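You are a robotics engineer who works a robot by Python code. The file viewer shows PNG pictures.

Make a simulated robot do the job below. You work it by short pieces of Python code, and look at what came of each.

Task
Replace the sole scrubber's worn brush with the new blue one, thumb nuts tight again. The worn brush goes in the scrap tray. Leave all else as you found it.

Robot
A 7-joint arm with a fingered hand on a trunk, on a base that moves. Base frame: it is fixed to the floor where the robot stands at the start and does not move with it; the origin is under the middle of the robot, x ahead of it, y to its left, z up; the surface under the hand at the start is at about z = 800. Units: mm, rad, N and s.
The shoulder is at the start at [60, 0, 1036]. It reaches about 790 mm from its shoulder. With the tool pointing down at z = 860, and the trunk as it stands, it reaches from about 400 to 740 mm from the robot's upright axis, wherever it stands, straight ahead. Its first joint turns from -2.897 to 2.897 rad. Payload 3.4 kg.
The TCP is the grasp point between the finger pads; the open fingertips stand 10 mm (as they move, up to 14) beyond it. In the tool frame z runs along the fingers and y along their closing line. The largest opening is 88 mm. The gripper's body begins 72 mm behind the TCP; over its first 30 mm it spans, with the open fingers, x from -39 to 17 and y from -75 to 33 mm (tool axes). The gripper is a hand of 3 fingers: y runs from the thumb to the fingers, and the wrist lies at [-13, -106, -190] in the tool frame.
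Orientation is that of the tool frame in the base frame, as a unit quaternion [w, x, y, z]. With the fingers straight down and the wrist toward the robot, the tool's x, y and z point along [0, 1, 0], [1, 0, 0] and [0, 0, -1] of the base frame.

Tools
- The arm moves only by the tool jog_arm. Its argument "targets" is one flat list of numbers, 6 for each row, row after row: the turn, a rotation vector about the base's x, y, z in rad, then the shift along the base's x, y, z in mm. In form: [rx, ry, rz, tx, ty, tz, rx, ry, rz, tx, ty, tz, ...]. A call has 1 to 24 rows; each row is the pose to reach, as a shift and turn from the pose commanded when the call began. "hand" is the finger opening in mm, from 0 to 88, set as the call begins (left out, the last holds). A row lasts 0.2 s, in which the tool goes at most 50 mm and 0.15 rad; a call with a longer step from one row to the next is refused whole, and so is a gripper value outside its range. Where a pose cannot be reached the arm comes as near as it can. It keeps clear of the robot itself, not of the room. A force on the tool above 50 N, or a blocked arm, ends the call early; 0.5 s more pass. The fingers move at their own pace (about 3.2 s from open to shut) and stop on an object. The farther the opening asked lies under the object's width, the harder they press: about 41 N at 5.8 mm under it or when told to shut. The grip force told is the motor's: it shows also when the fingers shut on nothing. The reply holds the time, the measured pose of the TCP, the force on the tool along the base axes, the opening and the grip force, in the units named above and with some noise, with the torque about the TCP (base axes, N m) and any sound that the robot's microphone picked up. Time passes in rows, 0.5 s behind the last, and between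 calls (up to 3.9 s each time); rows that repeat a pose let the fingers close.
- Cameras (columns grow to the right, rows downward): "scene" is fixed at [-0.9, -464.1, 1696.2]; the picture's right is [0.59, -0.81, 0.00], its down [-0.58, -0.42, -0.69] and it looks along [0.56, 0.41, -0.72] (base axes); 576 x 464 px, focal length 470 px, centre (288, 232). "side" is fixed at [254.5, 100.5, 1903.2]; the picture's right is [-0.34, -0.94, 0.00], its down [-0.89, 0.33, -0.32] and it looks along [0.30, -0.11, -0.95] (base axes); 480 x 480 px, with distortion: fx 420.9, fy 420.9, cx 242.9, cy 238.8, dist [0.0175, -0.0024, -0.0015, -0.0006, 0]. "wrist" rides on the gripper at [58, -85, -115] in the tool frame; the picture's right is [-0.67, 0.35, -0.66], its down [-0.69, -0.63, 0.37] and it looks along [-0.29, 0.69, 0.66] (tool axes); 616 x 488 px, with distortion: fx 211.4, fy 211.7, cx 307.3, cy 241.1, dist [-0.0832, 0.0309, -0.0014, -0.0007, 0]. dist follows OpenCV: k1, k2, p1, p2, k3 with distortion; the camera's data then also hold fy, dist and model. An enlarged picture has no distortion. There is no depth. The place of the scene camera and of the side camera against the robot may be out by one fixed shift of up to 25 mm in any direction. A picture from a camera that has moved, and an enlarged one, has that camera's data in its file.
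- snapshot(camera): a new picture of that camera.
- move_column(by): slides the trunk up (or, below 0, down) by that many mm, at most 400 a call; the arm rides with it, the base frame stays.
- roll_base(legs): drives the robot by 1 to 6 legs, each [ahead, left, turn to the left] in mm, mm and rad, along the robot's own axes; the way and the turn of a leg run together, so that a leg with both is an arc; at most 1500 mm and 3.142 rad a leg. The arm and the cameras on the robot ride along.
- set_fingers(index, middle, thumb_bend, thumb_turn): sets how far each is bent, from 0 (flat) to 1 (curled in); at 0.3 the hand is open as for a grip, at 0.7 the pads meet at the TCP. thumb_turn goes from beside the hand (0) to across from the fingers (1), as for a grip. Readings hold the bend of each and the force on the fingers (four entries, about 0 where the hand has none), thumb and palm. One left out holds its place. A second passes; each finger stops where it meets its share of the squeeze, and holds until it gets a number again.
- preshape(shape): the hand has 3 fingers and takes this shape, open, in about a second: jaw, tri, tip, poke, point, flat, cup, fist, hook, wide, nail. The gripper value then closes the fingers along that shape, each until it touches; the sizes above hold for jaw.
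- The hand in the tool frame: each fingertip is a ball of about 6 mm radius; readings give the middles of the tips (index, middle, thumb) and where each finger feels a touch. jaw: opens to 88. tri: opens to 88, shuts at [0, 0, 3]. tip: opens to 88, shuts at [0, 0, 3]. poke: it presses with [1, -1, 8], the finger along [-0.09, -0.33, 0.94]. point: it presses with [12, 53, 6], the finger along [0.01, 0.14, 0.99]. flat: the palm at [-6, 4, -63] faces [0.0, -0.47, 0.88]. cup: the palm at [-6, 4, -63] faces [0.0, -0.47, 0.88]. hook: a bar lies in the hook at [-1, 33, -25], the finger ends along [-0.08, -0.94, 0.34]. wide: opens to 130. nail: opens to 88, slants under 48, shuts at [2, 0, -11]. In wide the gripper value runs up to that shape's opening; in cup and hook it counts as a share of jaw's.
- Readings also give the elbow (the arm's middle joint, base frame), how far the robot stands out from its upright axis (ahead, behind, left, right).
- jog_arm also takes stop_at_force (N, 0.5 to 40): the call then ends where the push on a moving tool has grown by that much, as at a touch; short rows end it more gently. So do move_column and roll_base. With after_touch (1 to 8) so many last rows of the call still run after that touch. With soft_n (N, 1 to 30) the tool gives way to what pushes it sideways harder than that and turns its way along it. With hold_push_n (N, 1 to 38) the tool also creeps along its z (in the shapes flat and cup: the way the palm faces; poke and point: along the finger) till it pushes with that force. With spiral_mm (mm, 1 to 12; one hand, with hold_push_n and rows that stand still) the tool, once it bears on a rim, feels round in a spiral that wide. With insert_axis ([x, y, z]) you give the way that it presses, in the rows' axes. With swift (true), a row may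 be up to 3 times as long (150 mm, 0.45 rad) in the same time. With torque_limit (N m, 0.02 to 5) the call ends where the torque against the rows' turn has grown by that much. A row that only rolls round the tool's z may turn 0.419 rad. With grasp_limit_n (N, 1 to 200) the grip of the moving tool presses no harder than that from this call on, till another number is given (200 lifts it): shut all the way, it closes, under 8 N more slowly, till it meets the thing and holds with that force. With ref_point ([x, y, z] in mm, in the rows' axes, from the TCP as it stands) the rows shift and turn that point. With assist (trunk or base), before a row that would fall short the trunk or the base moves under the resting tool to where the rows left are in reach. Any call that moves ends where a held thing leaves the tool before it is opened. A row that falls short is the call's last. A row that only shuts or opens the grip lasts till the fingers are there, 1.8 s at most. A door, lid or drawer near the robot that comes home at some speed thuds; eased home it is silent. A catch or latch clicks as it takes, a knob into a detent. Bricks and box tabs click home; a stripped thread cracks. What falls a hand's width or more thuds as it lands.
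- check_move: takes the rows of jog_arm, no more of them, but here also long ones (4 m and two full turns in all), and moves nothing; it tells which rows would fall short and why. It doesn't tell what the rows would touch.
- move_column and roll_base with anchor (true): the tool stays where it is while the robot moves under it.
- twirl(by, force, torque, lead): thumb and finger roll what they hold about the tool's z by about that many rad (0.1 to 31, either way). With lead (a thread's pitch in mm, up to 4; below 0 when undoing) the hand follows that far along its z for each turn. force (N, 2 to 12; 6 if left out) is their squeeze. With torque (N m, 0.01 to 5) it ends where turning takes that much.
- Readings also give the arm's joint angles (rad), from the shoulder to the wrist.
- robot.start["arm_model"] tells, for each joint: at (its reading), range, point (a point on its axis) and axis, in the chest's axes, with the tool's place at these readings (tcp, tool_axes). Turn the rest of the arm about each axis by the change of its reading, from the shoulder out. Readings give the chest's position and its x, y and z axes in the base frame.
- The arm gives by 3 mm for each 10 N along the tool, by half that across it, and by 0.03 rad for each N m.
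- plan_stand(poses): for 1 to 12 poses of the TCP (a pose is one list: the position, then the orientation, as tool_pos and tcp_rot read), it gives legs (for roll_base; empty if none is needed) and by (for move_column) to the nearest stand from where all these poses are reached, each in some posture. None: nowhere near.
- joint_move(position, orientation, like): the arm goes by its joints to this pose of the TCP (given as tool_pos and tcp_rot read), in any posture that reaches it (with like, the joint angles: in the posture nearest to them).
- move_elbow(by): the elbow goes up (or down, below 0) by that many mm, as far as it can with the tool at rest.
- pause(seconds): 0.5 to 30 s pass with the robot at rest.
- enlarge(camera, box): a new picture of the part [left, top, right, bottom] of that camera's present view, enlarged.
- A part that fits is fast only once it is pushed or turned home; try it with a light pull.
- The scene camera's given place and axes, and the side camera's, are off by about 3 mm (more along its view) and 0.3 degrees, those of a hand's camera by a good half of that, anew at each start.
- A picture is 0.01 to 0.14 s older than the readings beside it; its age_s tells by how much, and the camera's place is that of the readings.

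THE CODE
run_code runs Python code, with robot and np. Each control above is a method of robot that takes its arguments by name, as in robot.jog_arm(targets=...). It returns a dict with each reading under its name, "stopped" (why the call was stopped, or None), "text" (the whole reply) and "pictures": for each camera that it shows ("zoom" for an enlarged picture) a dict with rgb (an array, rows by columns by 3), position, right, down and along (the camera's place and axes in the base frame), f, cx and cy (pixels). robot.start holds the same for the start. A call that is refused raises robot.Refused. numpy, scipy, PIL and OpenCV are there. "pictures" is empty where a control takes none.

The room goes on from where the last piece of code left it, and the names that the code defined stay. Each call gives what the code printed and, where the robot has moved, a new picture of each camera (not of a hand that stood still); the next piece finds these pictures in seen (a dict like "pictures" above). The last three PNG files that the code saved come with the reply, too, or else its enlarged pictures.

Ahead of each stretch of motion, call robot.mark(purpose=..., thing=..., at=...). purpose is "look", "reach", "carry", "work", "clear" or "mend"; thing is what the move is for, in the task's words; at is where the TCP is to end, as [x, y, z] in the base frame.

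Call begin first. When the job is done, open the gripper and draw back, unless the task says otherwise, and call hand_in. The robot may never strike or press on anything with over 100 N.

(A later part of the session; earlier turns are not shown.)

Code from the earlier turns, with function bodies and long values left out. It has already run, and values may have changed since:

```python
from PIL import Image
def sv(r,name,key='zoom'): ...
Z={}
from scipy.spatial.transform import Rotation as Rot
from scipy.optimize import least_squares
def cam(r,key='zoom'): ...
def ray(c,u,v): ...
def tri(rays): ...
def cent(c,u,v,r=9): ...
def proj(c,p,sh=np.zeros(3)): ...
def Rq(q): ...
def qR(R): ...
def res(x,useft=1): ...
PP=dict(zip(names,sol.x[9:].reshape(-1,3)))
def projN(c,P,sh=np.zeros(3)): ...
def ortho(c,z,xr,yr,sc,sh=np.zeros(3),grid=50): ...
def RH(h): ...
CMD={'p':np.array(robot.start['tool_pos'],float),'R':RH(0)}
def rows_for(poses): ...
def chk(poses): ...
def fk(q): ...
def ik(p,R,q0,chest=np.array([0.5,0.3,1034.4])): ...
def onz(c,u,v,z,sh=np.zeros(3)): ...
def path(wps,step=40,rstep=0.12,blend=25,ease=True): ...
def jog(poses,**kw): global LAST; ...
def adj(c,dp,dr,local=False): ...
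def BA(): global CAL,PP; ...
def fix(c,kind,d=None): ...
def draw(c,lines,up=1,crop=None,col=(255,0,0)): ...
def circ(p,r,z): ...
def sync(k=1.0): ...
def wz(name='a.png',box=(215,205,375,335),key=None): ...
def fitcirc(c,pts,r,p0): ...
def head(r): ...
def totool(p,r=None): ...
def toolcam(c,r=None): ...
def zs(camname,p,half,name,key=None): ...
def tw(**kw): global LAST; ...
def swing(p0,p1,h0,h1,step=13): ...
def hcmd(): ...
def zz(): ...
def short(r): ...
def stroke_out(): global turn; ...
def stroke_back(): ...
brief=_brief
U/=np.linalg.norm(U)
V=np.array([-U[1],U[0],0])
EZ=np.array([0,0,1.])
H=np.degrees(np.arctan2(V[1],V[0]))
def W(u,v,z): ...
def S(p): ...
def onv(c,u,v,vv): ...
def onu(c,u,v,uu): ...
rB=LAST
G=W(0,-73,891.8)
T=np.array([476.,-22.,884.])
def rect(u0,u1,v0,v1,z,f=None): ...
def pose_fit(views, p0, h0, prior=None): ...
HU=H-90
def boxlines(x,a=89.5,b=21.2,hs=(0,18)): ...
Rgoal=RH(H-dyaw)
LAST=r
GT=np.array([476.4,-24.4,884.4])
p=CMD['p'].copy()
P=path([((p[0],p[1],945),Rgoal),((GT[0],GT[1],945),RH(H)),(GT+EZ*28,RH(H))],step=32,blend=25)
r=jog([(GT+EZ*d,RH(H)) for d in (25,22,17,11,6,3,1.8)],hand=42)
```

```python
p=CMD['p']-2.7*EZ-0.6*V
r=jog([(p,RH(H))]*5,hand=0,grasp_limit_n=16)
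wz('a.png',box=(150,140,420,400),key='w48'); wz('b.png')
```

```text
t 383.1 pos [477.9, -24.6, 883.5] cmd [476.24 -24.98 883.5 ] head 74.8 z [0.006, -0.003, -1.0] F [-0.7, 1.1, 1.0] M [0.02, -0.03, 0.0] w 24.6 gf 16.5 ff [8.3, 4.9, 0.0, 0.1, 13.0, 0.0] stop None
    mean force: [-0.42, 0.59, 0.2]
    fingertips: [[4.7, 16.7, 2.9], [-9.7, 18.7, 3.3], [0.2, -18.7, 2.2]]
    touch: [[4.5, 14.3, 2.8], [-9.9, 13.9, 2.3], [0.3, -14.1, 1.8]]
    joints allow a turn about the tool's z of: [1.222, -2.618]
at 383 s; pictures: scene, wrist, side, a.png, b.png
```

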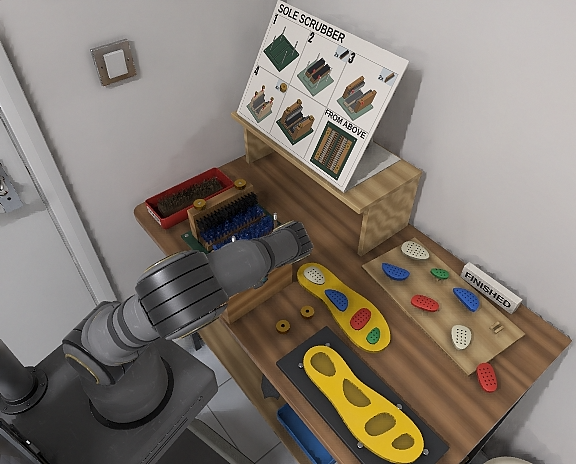

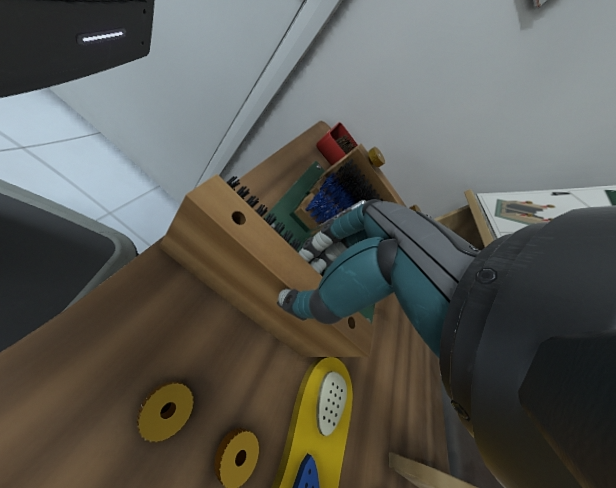

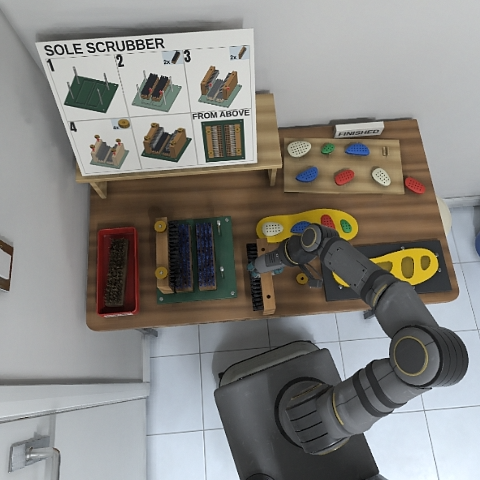

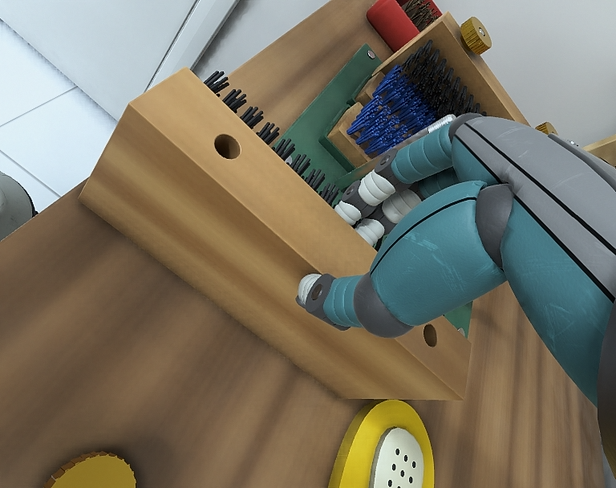

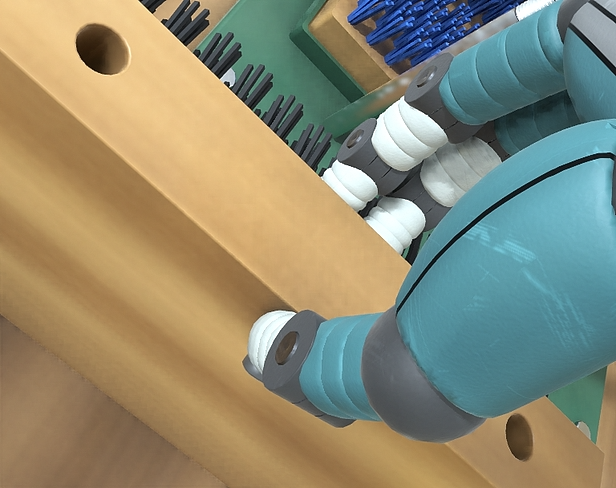

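```python
sync(0.6)
robot.mark(purpose='carry',thing='right side brush',at=W(0,-73,892).tolist())
p=CMD['p'].copy(); g=W(0.3,-72.8,1004)
P=path([((p[0],p[1],1014),RH(H)),((g[0],g[1],1014),RH(H)),(g,RH(H))],step=26,blend=40)
print([np.round(S(q)) for q,_ in P])
r=jog([(p+EZ*3,RH(H))]+P); print(S(r['tool_pos']),r['joint angles'])
wz('a.png',box=(150,140,420,400),key='w49'); zs('side',G+[0,0,60],48,'c.png','s49'); zs('scene',W(0,-73,900),48,'b.png','c49')
```

```text
[array([ -74., -178.,  893.]), array([ -74., -178.,  917.]), array([ -74., -178.,  941.]), array([ -74., -178.,  966.]), array([ -72., -176.,  990.]), array([ -64., -165., 1009.]), array([ -51., -146., 1014.]), array([ -37., -126., 1014.]), array([ -23., -106., 1014.]), array([  -9.,  -87., 1013.]), array([  -1.,  -74., 1011.]), array([   0.,  -73., 1004.])]
t 386.2 pos [576.7, 57.7, 1003.0] cmd [ 576.24   57.24 1004.  ] head 74.8 z [0.003, -0.004, -1.0] F [0.8, 0.2, -3.0] M [-0.01, -0.01, 0.02] w 22.6 gf 15.7 ff [8.3, 5.5, 0.1, 0.1, 13.7, 0.0] stop None
    fingertips: [[5.9, 16.0, 3.1], [-9.2, 17.3, 3.3], [0.2, -18.7, 2.2]]
    touch: [[6.5, 12.8, 2.6], [-9.3, 14.1, 3.5], [-0.3, -14.4, 2.3]]
    joints allow a turn about the tool's z of: [1.222, -1.222]
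[   0.63  -72.23 1003.  ] [0.991, 0.606, 1.187, 1.611, 0.056, 1.047, -1.278]
at 386 s; pictures: scene, wrist, side, a.png, c.png, b.png
```

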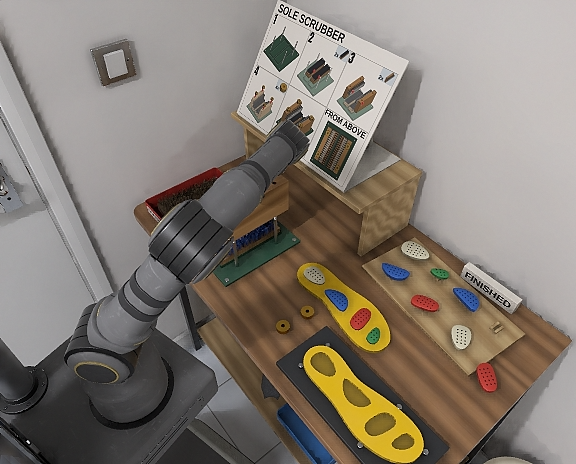

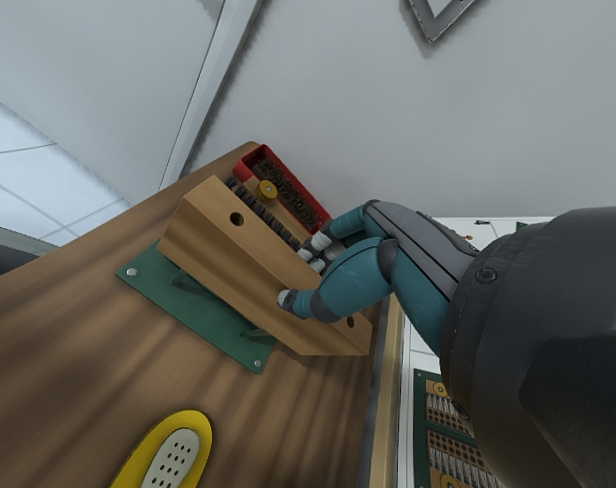

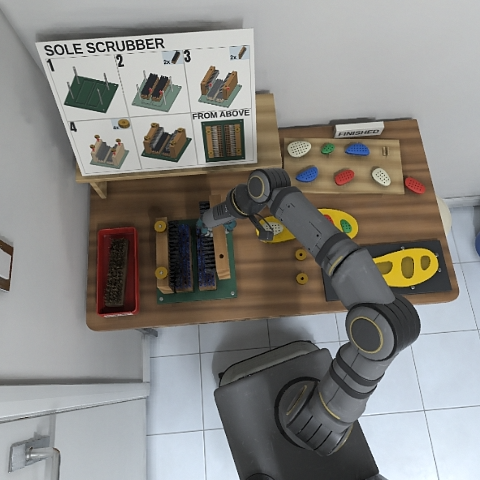

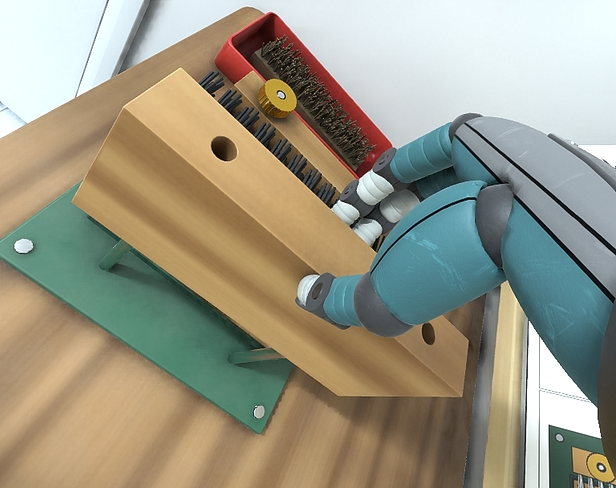

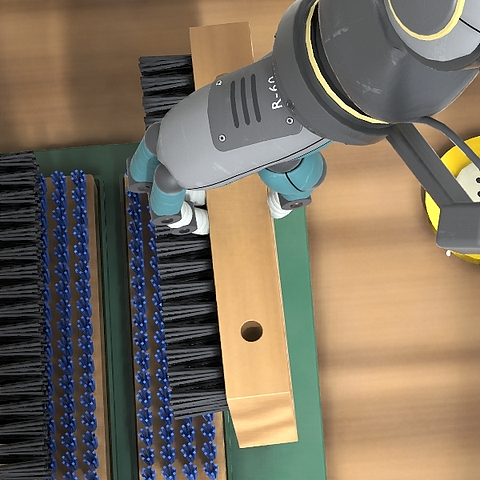

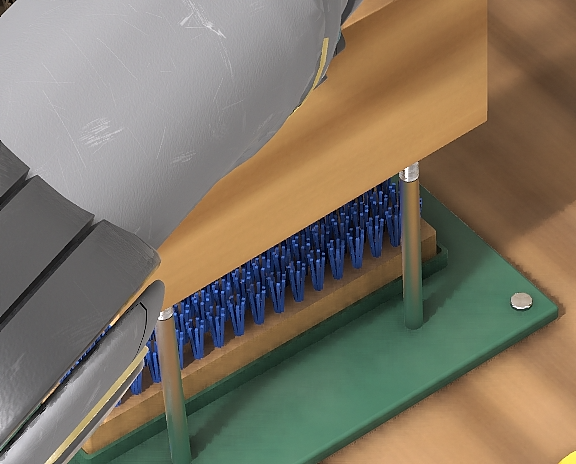

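```python
from scipy.ndimage import map_coordinates, gaussian_filter
def reloc(c,pts):
    def f(x):
        cc=adj(c,x[:3],x[3:]/1000)
        return np.r_[np.concatenate([(proj(cc,PP[n])-uv)/0.6 for n,uv in pts.items()]),x[:3]/0.8,x[3:]/2.5]
    s=least_squares(f,np.zeros(6),method='lm'); print('reloc',s.x,np.round(s.fun[:-6],1)); return adj(c,s.x[:3],s.x[3:]/1000)
def edgepts(c,x,edges,rad=4):
    im=gaussian_filter(np.asarray(c['rgb']).astype(float),(0.8,0.8,0)); R=Rot.from_euler('ZYX',x[3:6],degrees=True); out=[]
    for m0,m1,t0,t1 in edges:
        m0,m1=np.array(m0,float),np.array(m1,float); A_,B_=proj(c,x[:3]+R.apply(m0)),proj(c,x[:3]+R.apply(m1)); d=(B_-A_)/np.linalg.norm(B_-A_); n=np.array([-d[1],d[0]])
        for t in np.linspace(t0,t1,8):
            q=proj(c,x[:3]+R.apply(m0+(m1-m0)*t)); s=np.arange(-rad,rad+.01,.2)
            prof=sum(np.stack([map_coordinates(im[...,k],[(q+d*o)[1]+s*n[1],(q+d*o)[0]+s*n[0]],order=3) for k in range(3)],1) for o in (0,))
            g=np.linalg.norm(np.gradient(prof,axis=0),axis=1); i=g.argmax()
            if 0<i<len(s)-1 and g[i]>0.8: out.append((m0,m1,q+s[i]*n))
    return out
def edgefit(views,x,it=2):
    x=np.array(x,float)
    for k in range(it):
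        E=[(c,edgepts(c,x,ed,4 if k==0 else 2.5)) for c,ed in views]
        def f(y):
            R=Rot.from_euler('ZYX',y[3:6],degrees=True); r=[]
            for c,ep in E:
                for m0,m1,q in ep:
                    A_,B_=proj(c,y[:3]+R.apply(m0)),proj(c,y[:3]+R.apply(m1)); d=(B_-A_)/np.linalg.norm(B_-A_); r.append((q-A_)@[-d[1],d[0]])
            return np.array(r)
        s=least_squares(f,x,loss='soft_l1',f_scale=0.7); x=s.x
    return x,np.sqrt(np.mean(s.fun**2)),len(s.fun)
sa,sb,sh_=89.5,13.9,87.2
def Cn(s): return ((-sa if s[1]=='N' else sa),(-sb if s[2]=='O' else sb),(sh_ if s[0]=='t' else 0))
def Ed(a_,b_,t0=.1,t1=.9): return (Cn(a_),Cn(b_),t0,t1)
ES=[Ed('tFI','tFO'),Ed('tNO','tFO',.02,.42),Ed('tNI','tFI',.02,.4),Ed('tNO','tFO',.93,.99),Ed('tNI','tFI',.85,.99),Ed('bNI','bNO'),Ed('bNO','tNO')]
EC=[Ed('bNO','bFO',.25,.97),Ed('bFO','tFO',.05,.7)]
EW=[Ed('bNO','bFO',.05,.8),Ed('bNO','tNO'),Ed('tNO','tNI'),Ed('bFO','tFO'),Ed('tFO','tFI'),Ed('tNI','tFI',.02,.4)]
def holes(x):
    R=Rot.from_euler('ZYX',x[3:6],degrees=True)
    print('yaw %.2f pitch %.2f roll %.2f'%(x[3]-HU,x[4],x[5]),'near',S(x[:3]+R.apply([-59.8,0,0]))-S(PP['RN']),'far',S(x[:3]+R.apply([59.8,0,0]))-S(PP['RF']))
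cw=reloc(fix(Z['w49'],'w'),dict(sNR=(24,245.5),sFR=(259,411.5),LN=(281,95.5)))
cs,cc=fix(Z['s49'],'side'),fix(Z['c49'],'scene')
x,e=pose_fit([(cw,[(Cn('tNO'),(124,106)),(Cn('tNI'),(181,67)),(Cn('bNO'),(72,202)),(Cn('bFO'),(338,396)),(Cn('tFO'),(462,397)),(Cn('tFI'),(468,341)),((-59.8,0,sh_),(224,148.5))]),(cs,[(Cn('tFI'),(190,27)),(Cn('tFO'),(248,22)),(Cn('bNI'),(239,448)),(Cn('bNO'),(298,441)),(Cn('tNI'),(227,398)),((-59.8,0,sh_),(251.5,331))]),(cc,[(Cn('bFO'),(487,120))])],W(0,-73,920),HU); print(e); holes(x)
for vs in ([(cs,ES),(cc,EC),(cw,EW)],[(cs,ES),(cc,EC)],[(cw,EW)]):
    y,e,n=edgefit(vs,x); print(e,n); holes(y)
    if len(vs)==3: XS=y
y,e,n=edgefit([(fix(Z['s2'],'side'),[Ed('tFI','tFO'),Ed('bNI','bNO'),Ed('bNO','tNO'),Ed('tNO','tFO',.01,.08),Ed('tNI','tFI',.01,.1),Ed('tNI','tFI',.65,.75),Ed('tNO','tFO',.69,.76)]),(fix(Z['rn'],'scene'),EC+[Ed('bNO','tNO')])],np.r_[W(0,-72.85,808),HU,0,0]); print('at rest',e,n); holes(y)
```

```text
reloc [-0.75 -0.65  0.38 -1.6   1.76  0.51] [-0.5 -0.   0.2  0.3  0.1 -0.3]
[-1.   0.3  0.  -0.  -0.9 -0.7 -0.1 -0.2 -0.5  0.2  0.3 -0.5  0.2  0.1 -1.  -0.1  0.8 -1.8  0.1 -0.7 -0.5 -0.5 -0.8  1.  -0.3 -0.6 -0.   0.5  0.2
  0.1 -0. ]
yaw 1.95 pitch 0.73 roll -0.40 near [-0.44 -4.68  8.68] far [-0.45 -0.73  7.47]
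0.6426814743251128 119
yaw 2.17 pitch 0.79 roll -0.48 near [-0.61 -5.09  8.99] far [-0.65 -0.67  7.65]
0.6733324149753781 72
yaw 2.26 pitch 0.77 roll -0.29 near [-0.54 -4.99  8.57] far [-0.58 -0.38  7.27]
0.3175400128653853 47
yaw 2.00 pitch 0.60 roll -0.59 near [-0.48 -4.82  8.62] far [-0.49 -0.75  7.69]
at rest 1.093196294486455 79
yaw 0.14 pitch -0.05 roll 0.46 near [  -0.21   -0.28 -102.97] far [  -0.15   -0.1  -102.54]
at 386 s; pictures: none, as the robot has not moved
```

```python
def correct(x,dz,k=1.0,tilt=1.0):
    Rb=Rot.from_euler('ZYX',x[3:6],degrees=True); Rg=Rot.from_euler('ZYX',[HU,x[4]*(1-tilt),x[5]*(1-tilt)],degrees=True); dR=Rg*Rb.inv()
    tgt=(PP['RN']+PP['RF'])/2; tgt[2]=x[2]+dz
    tp=np.array(LAST['tool_pos']); newtp=tgt+dR.apply(tp-x[:3])
    return CMD['p']+(newtp-tp),dR*CMD['R'],np.r_[tgt,Rg.as_euler('ZYX',degrees=True)]
def measure(xg,key):
    wz('a.png',box=(150,140,420,400),key='w'+key); zs('side',G+[0,0,60],48,'c.png','s'+key); zs('scene',W(0,-73,900),48,'b.png','c'+key)
    cw=fix(Z['w'+key],'w'); pts={}
    for n in ('sNR','sFR','LN'):
        u,v=np.round(proj(cw,PP[n])).astype(int)
        if u>16: pts[n]=cent(cw,u,v,r=14 if n!='LN' else 8)
    cw=reloc(cw,{k:v for k,v in pts.items() if np.isfinite(v[0])})
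    y,e,n=edgefit([(fix(Z['s'+key],'side'),ES),(fix(Z['c'+key],'scene'),EC),(cw,EW)],xg,3); print(e,n); holes(y); return y
p,R,xg=correct(XS,-5)
r=jog([((p+CMD['p'])/2,Rot.from_rotvec((R*CMD['R'].inv()).as_rotvec()/2)*CMD['R']),(p,R),(p,R)]); print(S(r['tool_pos']))
XS=measure(xg,'50')
```

```text
t 386.9 pos [576.8, 59.0, 998.0] cmd [576.42  59.39 999.04] head 73.0 z [0.014, -0.0, -1.0] F [-0.6, 0.4, -2.9] M [0.0, 0.0, -0.02] w 22.6 gf 16.0 ff [8.3, 5.4, 0.0, 0.0, 13.7, 0.0] stop None
    fingertips: [[5.9, 16.0, 3.1], [-9.2, 17.3, 3.3], [0.2, -18.7, 2.2]]
    touch: [[6.3, 12.8, 3.2], [-9.4, 13.9, 4.5], [0.0, -14.6, 1.9]]
    joints allow a turn about the tool's z of: [1.047, -1.396]
[  0.38 -70.95 998.  ]
reloc [-0.39 -0.62 -0.05 -1.77  1.25 -0.88] [-0.3  0.4 -0.  -0.2]
0.6170340153405155 114
yaw 0.15 pitch 0.32 roll 0.03 near [-0.52  0.73  2.95] far [-0.46  0.94  2.59]
at 387 s; pictures: scene, wrist, side, a.png, c.png, b.png
```

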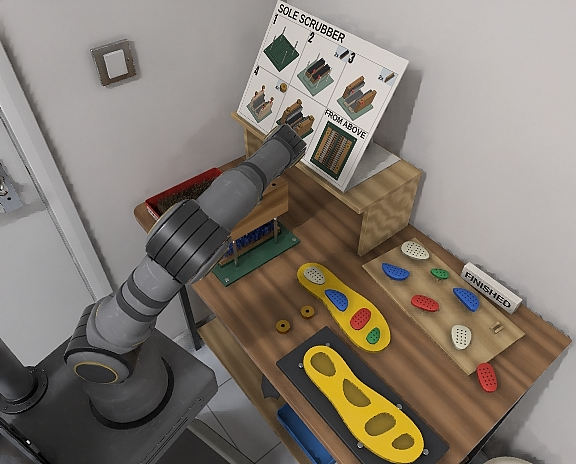

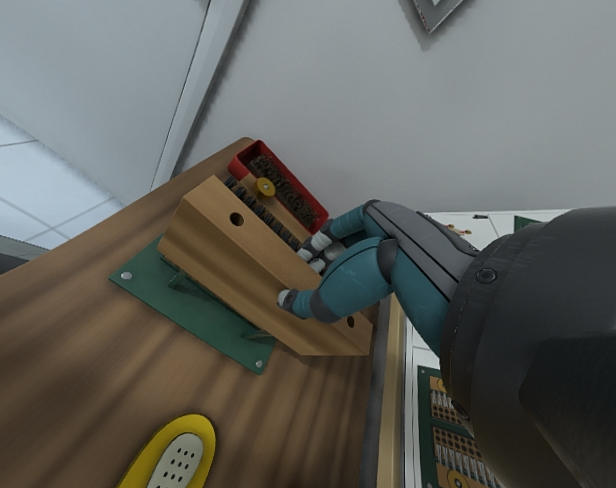

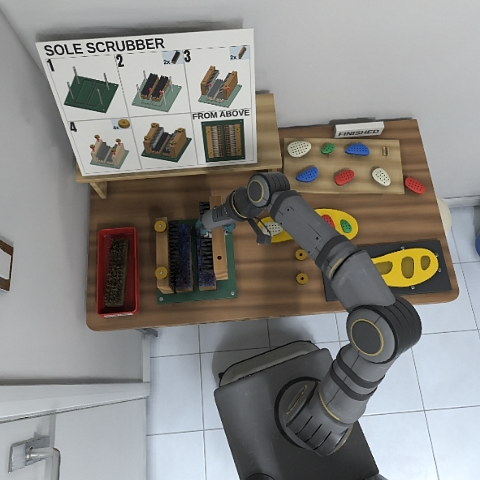

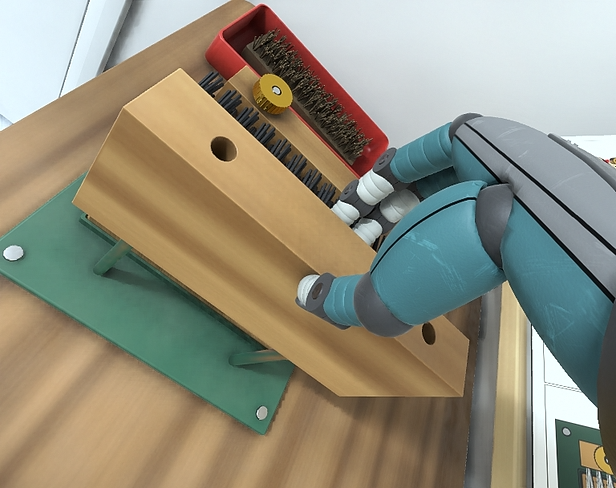

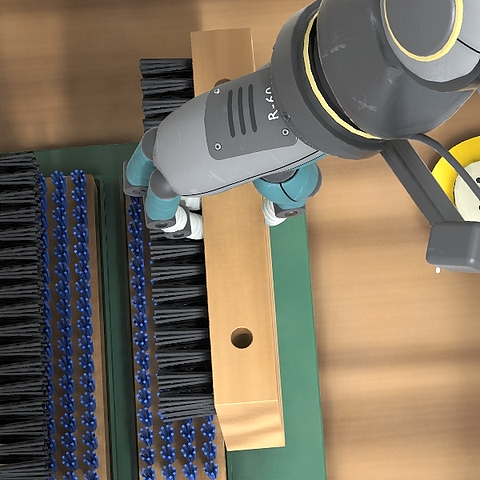

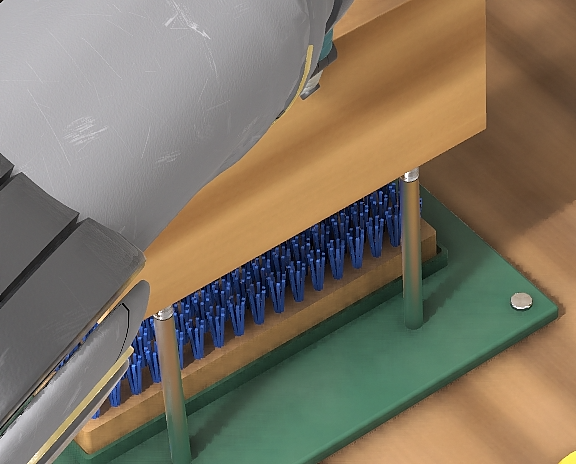

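```python
p=CMD['p']+0.4*U-0.7*V; R=CMD['R']
r=jog([(p-EZ*d,R) for d in (1,2.5,4,5.5,7,9,12,17,24,32,40)],stop_at_force=4); print(S(r['tool_pos']))
xg=XS.copy(); xg[2]+=r['tool_pos'][2]-998
XS2=measure(xg,'51')
```

```text
t 388.9 pos [577.0, 58.8, 994.2] cmd [577.   58.8 994.2] head 73.0 z [0.014, -0.0, -1.0] F [-2.1, 0.2, -1.5] M [-0.01, -0.02, -0.01] w 22.5 gf 16.4 ff [8.2, 5.6, 0.0, 0.0, 14.0, 0.0] stop stopped in row 8: the force on the tool changed by as much as was asked; the commanded pose now lies on the row's line, as far along as the tool got
    fingertips: [[6.3, 17.2, 2.6], [-8.4, 17.2, 3.0], [1.1, -18.6, 1.5]]
    touch: [[5.9, 12.8, 3.3], [-8.7, 12.8, 3.6], [0.9, -15.2, 2.9]]
    joints allow a turn about the tool's z of: [1.047, -1.396]
    stopped in row 8: the force on the tool changed by as much as was asked; the commanded pose now lies on the row's line, as far along as the tool got
[  0.63 -71.09 994.2 ]
reloc [-0.12 -0.23 -0.29 -0.7   1.09 -0.83] [-0.4 -0.   0.1  0.2]
0.9302967488329127 82
yaw -1.27 pitch -2.09 roll -0.17 near [ 1.1   0.93 -4.46] far [ 1.05 -1.82  0.22]
at 389 s; pictures: scene, wrist, side, a.png, c.png, b.png
```

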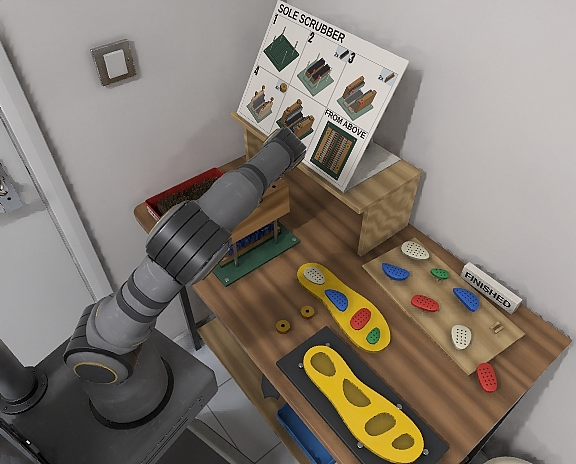

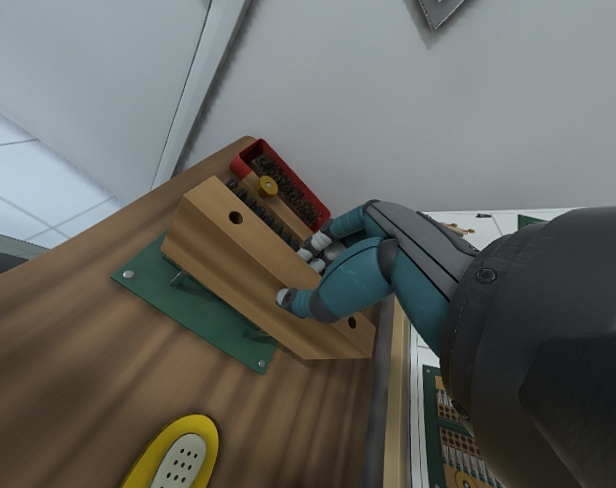

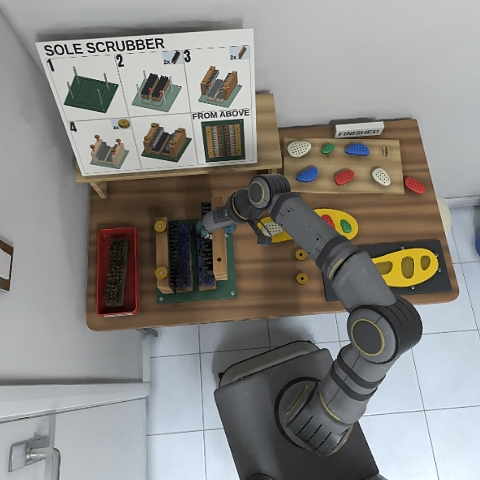

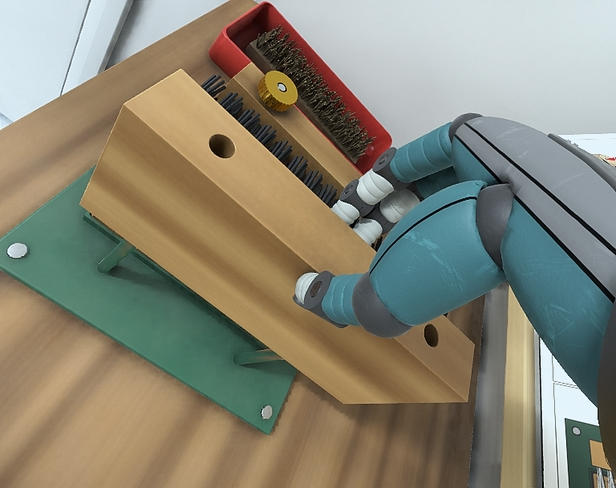

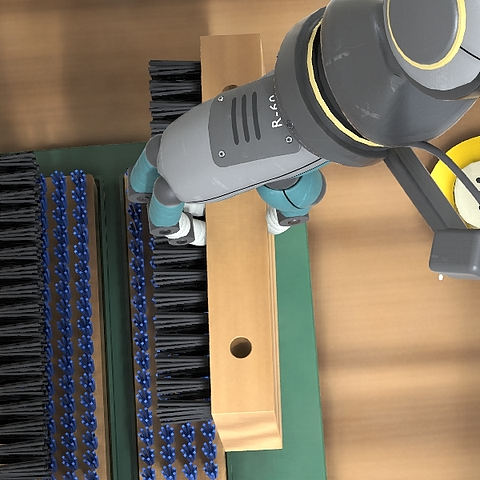

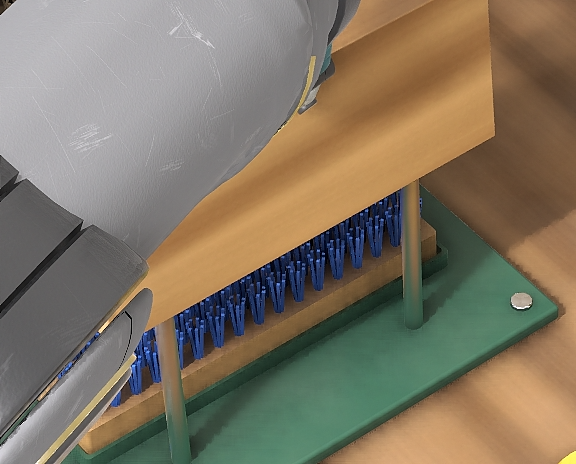

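```python
robot.mark(purpose='work',thing='right side brush',at=W(0,-73,892).tolist())
p=CMD['p'].copy(); R=CMD['R']
rz=lambda d: Rot.from_euler('z',d,degrees=True)
r=jog([(p+k*(0.7*V-1.4*U),rz(1.4*k)*R) for k in (0.33,0.66,1,1)]); print(S(r['tool_pos']))
XS2=measure(XS2,'52')
```

```text
t 389.9 pos [575.0, 59.3, 994.1] cmd [575.83  59.84 994.2 ] head 73.9 z [0.016, -0.004, -1.0] F [-0.5, -0.1, -3.5] M [0.0, 0.0, 0.0] w 22.4 gf 16.0 ff [7.9, 5.9, 0.0, 0.1, 13.9, 0.0] stop None
    fingertips: [[5.9, 16.2, 3.2], [-9.4, 17.2, 3.2], [1.1, -18.6, 1.5]]
    touch: [[6.2, 13.9, 2.7], [-8.7, 13.2, 2.9], [0.7, -15.3, 2.5]]
    joints allow a turn about the tool's z of: [1.047, -1.396]
[ -1.44 -71.14 994.1 ]
reloc [-0.17 -0.5  -0.03 -1.38  0.8  -0.87] [-0.1 -0.  -0.1  0.2  0.1  0.1]
0.5917671788709132 116
yaw 0.14 pitch -1.12 roll -0.39 near [-0.79 -0.18 -4.05] far [-0.76  0.01 -1.39]
at 390 s; pictures: scene, wrist, side, a.png, c.png, b.png
```

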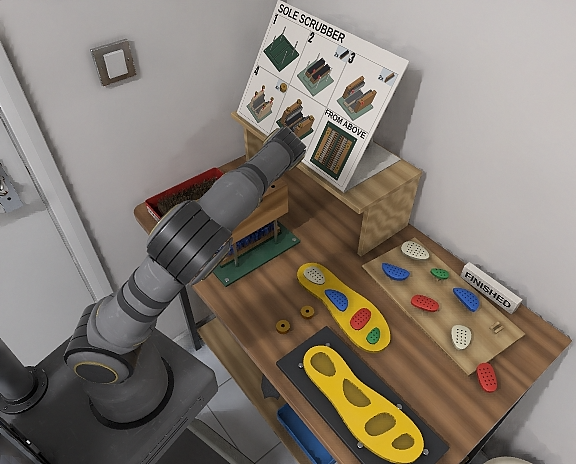

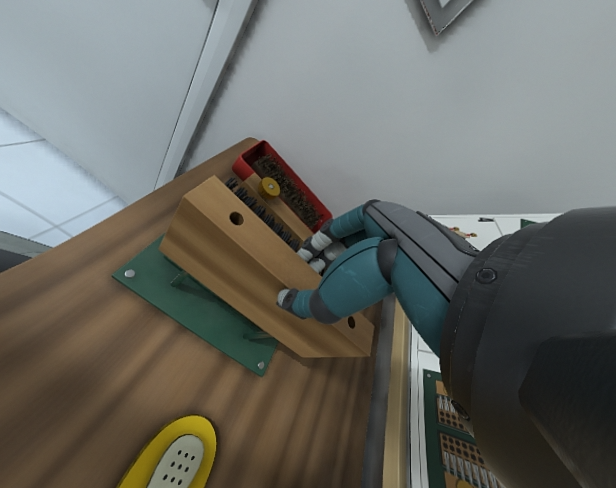

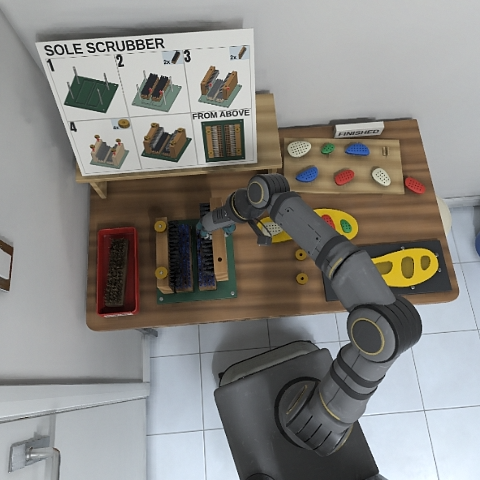

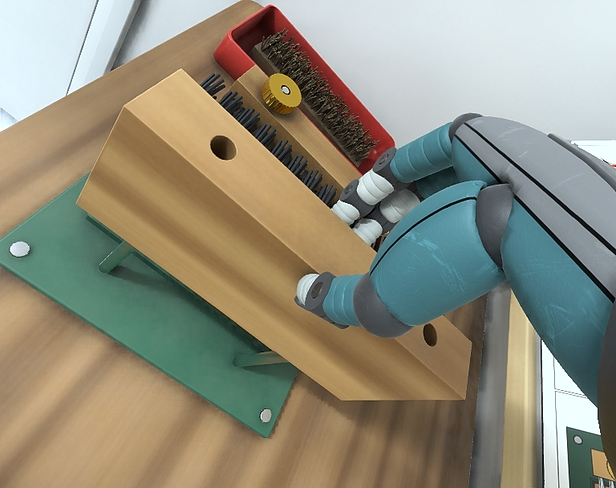

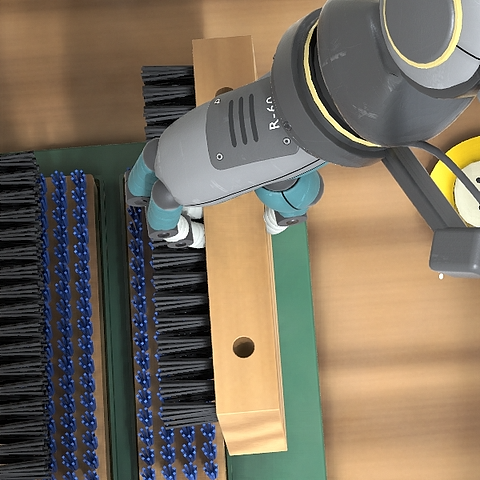

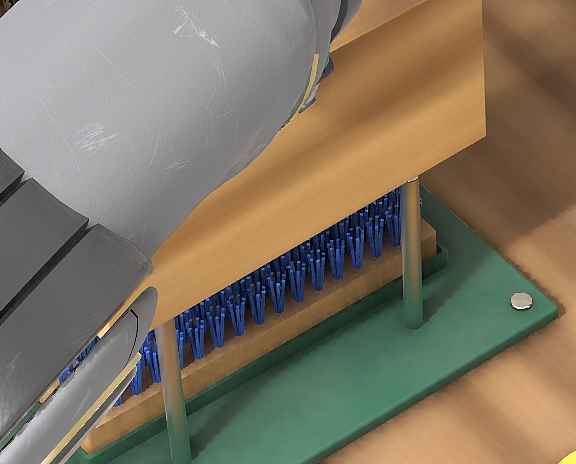

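```python
p=CMD['p'].copy(); R=CMD['R']
rows=[]
for d in (1.5,3.5,6,9,13,18,25,33,42,50):
    k=min(d/18,1); rows.append((p-EZ*d+k*(1.9*U-0.5*V),Rot.from_rotvec(np.radians(k*(1.0*V+0.3*U)))*R))
r=jog(rows,stop_at_force=6); print(S(r['tool_pos']))
xg=XS2.copy(); xg[2]+=r['tool_pos'][2]-994.1; xg[4:]=0
XS3=measure(xg,'53')
```

```text
t 393.3 pos [576.9, 59.7, 943.4] cmd [577.54  58.86 944.2 ] head 74.0 z [0.006, 0.011, -1.0] F [2.2, -0.4, -2.3] M [0.01, -0.02, 0.02] w 22.4 gf 16.3 ff [8.0, 5.7, 0.0, 0.0, 13.8, 0.0] stop None
    fingertips: [[5.9, 16.2, 3.2], [-9.4, 17.2, 3.2], [1.1, -18.6, 1.5]]
    touch: [[5.6, 13.4, 2.5], [-8.8, 12.8, 2.9], [0.8, -14.4, 1.8]]
    joints allow a turn about the tool's z of: [1.047, -2.094]
[  0.29 -70.25 943.4 ]
reloc [ 0.05 -0.29 -0.4  -1.32  0.99 -0.42] [-0.5 -0.1  0.3 -0.4  0.2  0.9]
0.7568102846618485 117
yaw 0.45 pitch -0.65 roll 0.20 near [ -0.33  -0.08 -53.47] far [ -0.28   0.76 -51.79]
at 393 s; pictures: scene, wrist, side, a.png, c.png, b.png
```

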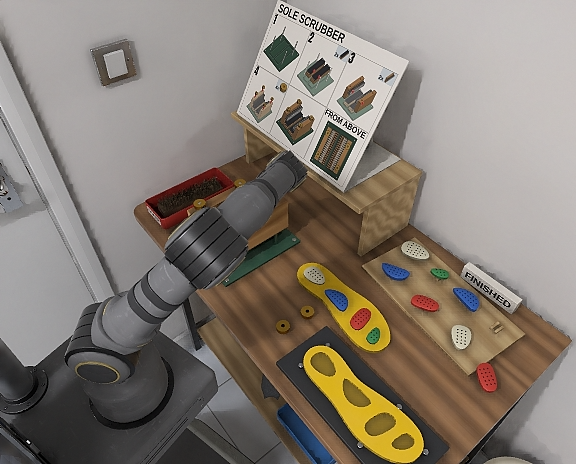

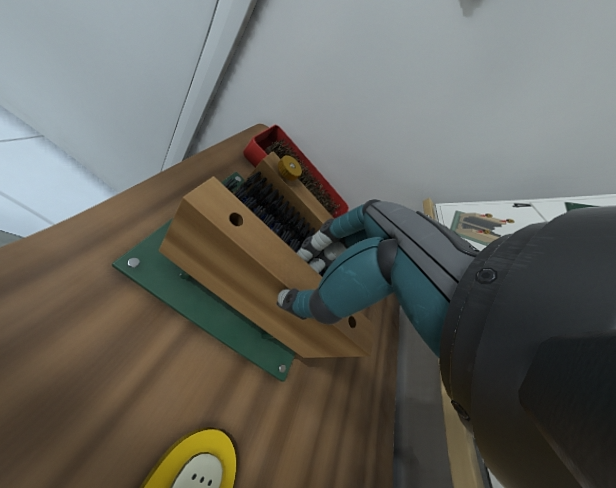

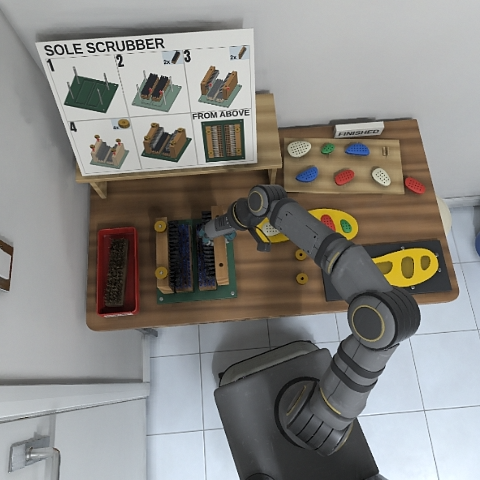

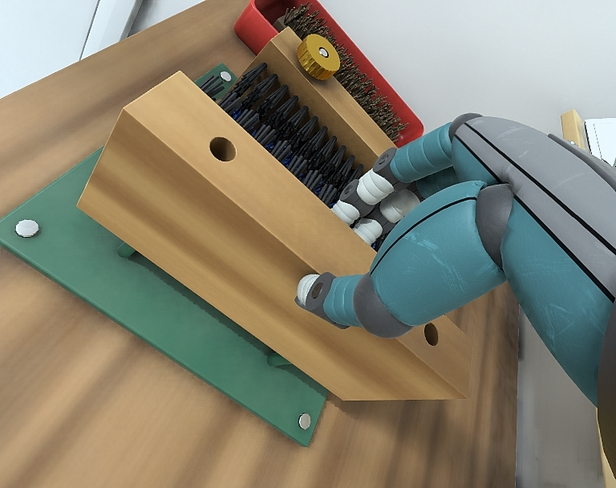

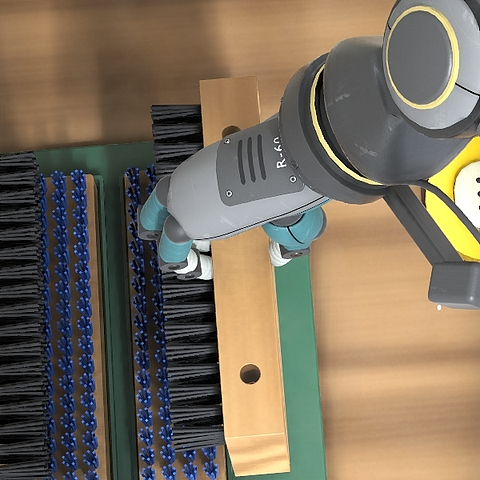

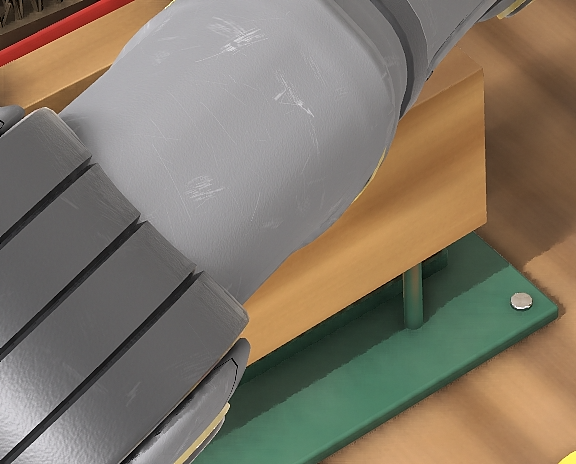

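```python
p=CMD['p'].copy(); R=CMD['R']
rows=[]
for d in (3,8,15,23,31,38,43,46,48,49.5,51,52.5,54,55.5):
    k=min(d/10,1); rows.append((p-EZ*d+k*(0.8*U-0.4*V),R))
r=jog(rows,stop_at_force=6); print(S(r['tool_pos']))
wz('a.png',box=(150,140,420,400),key='w54'); zs('side',G,40,'c.png','s54'); zs('scene',W(0,-73,860),48,'b.png','c54')
```

```text
t 397.1 pos [577.8, 59.2, 891.3] cmd [577.8  59.2 891.3] head 74.0 z [0.005, 0.009, -1.0] F [0.8, 0.2, -0.6] M [-0.01, -0.01, -0.04] w 22.6 gf 16.1 ff [8.5, 5.6, 0.0, 0.1, 14.3, 0.1] stop stopped in row 14: the force on the tool changed by as much as was asked; the commanded pose now lies on the row's line, as far along as the tool got
    fingertips: [[5.9, 16.2, 3.2], [-9.4, 17.2, 3.2], [1.1, -18.6, 1.5]]
    touch: [[5.8, 13.4, 2.8], [-9.3, 12.9, 3.3], [0.6, -14.4, 2.2]]
    joints allow a turn about the tool's z of: [1.047, -2.269]
    stopped in row 14: the force on the tool changed by as much as was asked; the commanded pose now lies on the row's line, as far along as the tool got
[  1.29 -70.5  891.3 ]
at 397 s; pictures: scene, wrist, side, a.png, c.png, b.png
```

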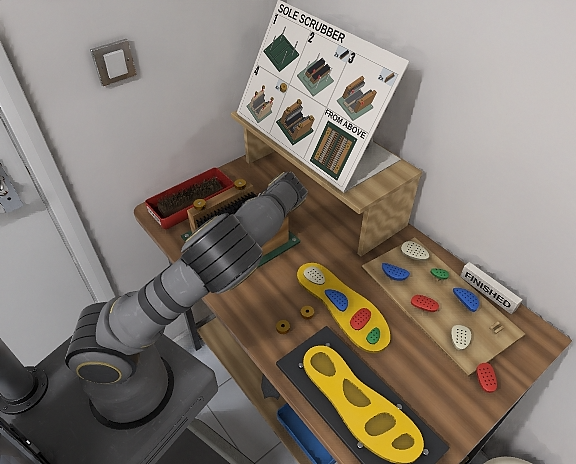

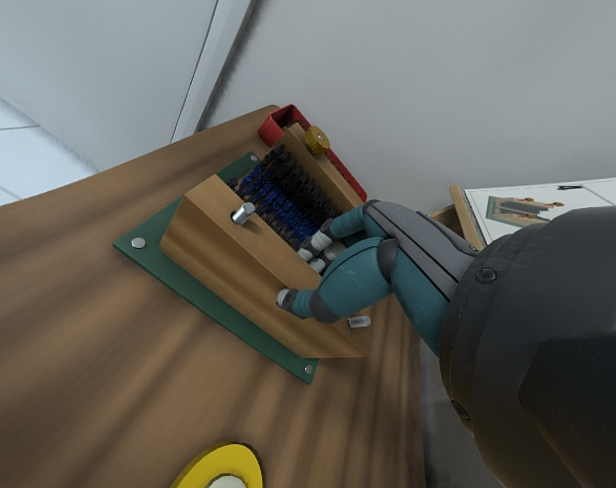

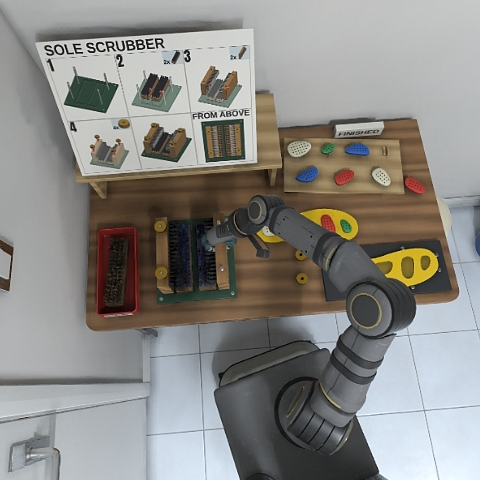

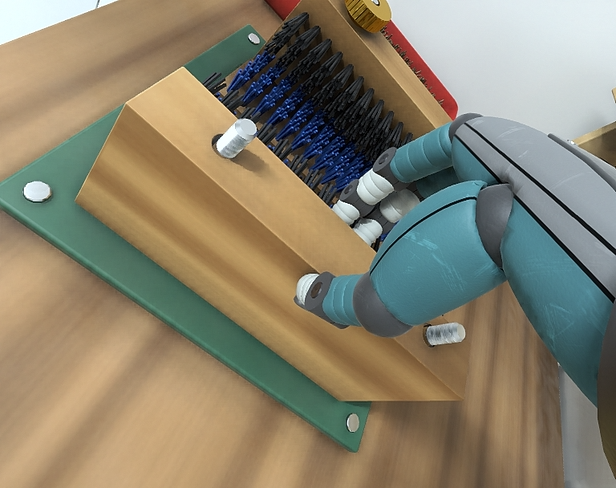

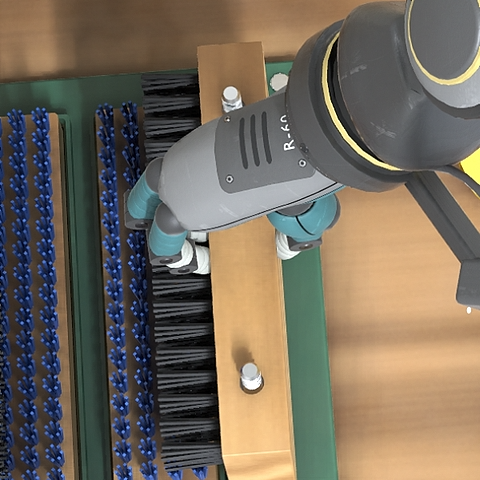

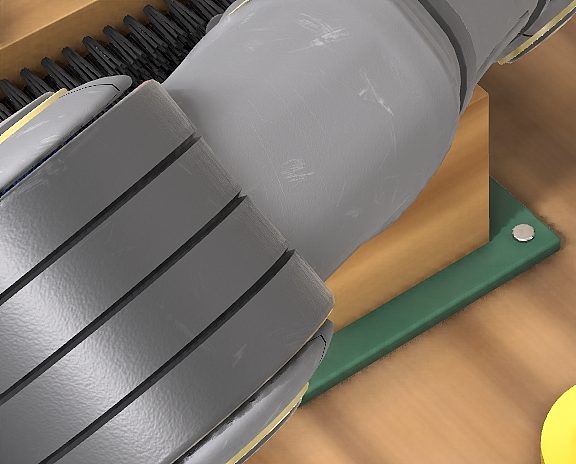

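```python
robot.mark(purpose='clear',thing='right side brush',at=W(0,-73,940).tolist())
r=jog([(CMD['p'],CMD['R'])],hand=42)
cB=fix(Z['wB'],'w'); Bp=onz(cB,331,261,815.8); print(Bp,tri([ray(cB,331,261),ray(fix(Z['sB'],'side'),246.5,248.5)]),rB['tool_pos'])
B=np.array([Bp[0],Bp[1],813.8])
robot.mark(purpose='reach',thing='far thumb nut',at=B.tolist())
sync(0.5); p=CMD['p'].copy(); CMD['R']=Rot.from_rotvec(0.5*(Rq(r['tcp_rot'])*CMD['R'].inv()).as_rotvec())*CMD['R']
P=path([((p[0],p[1],938),RH(H)),((B[0]+10,B[1]+15,915),RH(62)),(B+EZ*38,RH(60))],step=38,blend=30)
print([np.round(S(q)) for q,_ in P])
r=jog(P)
r=robot.preshape(shape='tip'); LAST=r; brief(r)
wz('a.png',key='w55'); zs('scene',W(0,-40,860),60,'b.png','c55'); zs('side',W(0,0,850),48,'c.png','s55')
```

```text
t 398.4 pos [578.1, 59.5, 892.7] cmd [577.8  59.2 891.3] head 74.0 z [0.006, 0.011, -1.0] F [-0.5, -0.2, 0.5] M [-0.02, -0.03, 0.0] w 40.9 gf 0.1 ff [0.0, 0.3, 0.1, 0.1, 0.0, 0.1] stop None
    mean force: [-0.22, 0.16, 0.08]
    fingertips: [[4.9, 26.8, 3.1], [-9.1, 26.7, 4.1], [-0.2, -26.4, 2.3]]
    joints allow a turn about the tool's z of: [1.047, -2.269]
[ 444.44 -120.29  815.8 ] (array([ 444.07, -119.85,  815.59]), [0.61, 0.61]) [445.4, -119.2, 812.2]
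[array([  1., -70., 906.]), array([ -4., -85., 934.]), array([ -18., -118.,  932.]), array([ -31., -151.,  928.]), array([ -44., -185.,  924.]), array([ -57., -218.,  920.]), array([ -70., -251.,  913.]), array([ -77., -270.,  885.]), array([ -79., -276.,  862.]), array([ -80., -279.,  852.])]
t 401.7 pos [443.9, -122.0, 852.5] cmd [ 444.44 -120.29  851.8 ] head 60.0 z [-0.003, -0.005, -1.0] F [0.3, -0.4, 0.5] M [0.0, 0.03, 0.0] w 41.0 gf 0.2 ff [0.0, 0.1, 0.1, 0.0, 0.0, 0.1] stop None
    fingertips: [[4.9, 26.8, 3.1], [-9.7, 27.0, 4.0], [0.3, -28.3, 2.4]]
    joints allow a turn about the tool's z of: [1.047, -2.618]
t 402.6 pos [443.7, -122.3, 852.4] cmd [ 444.44 -120.29  851.8 ] head 60.0 z [-0.003, -0.005, -1.0] F [-0.1, 0.0, 1.5] M [0.02, -0.03, 0.01] w 76.0 gf 0.1 ff [0.0, 0.1, 0.0, 0.0, 0.1, 0.0] stop None
    fingertips: [[-0.3, 48.2, 2.9], [-7.7, -2.8, -38.5], [0.3, -48.6, 1.3]]
at 403 s; pictures: scene, wrist, side, a.png, b.png, c.png
```

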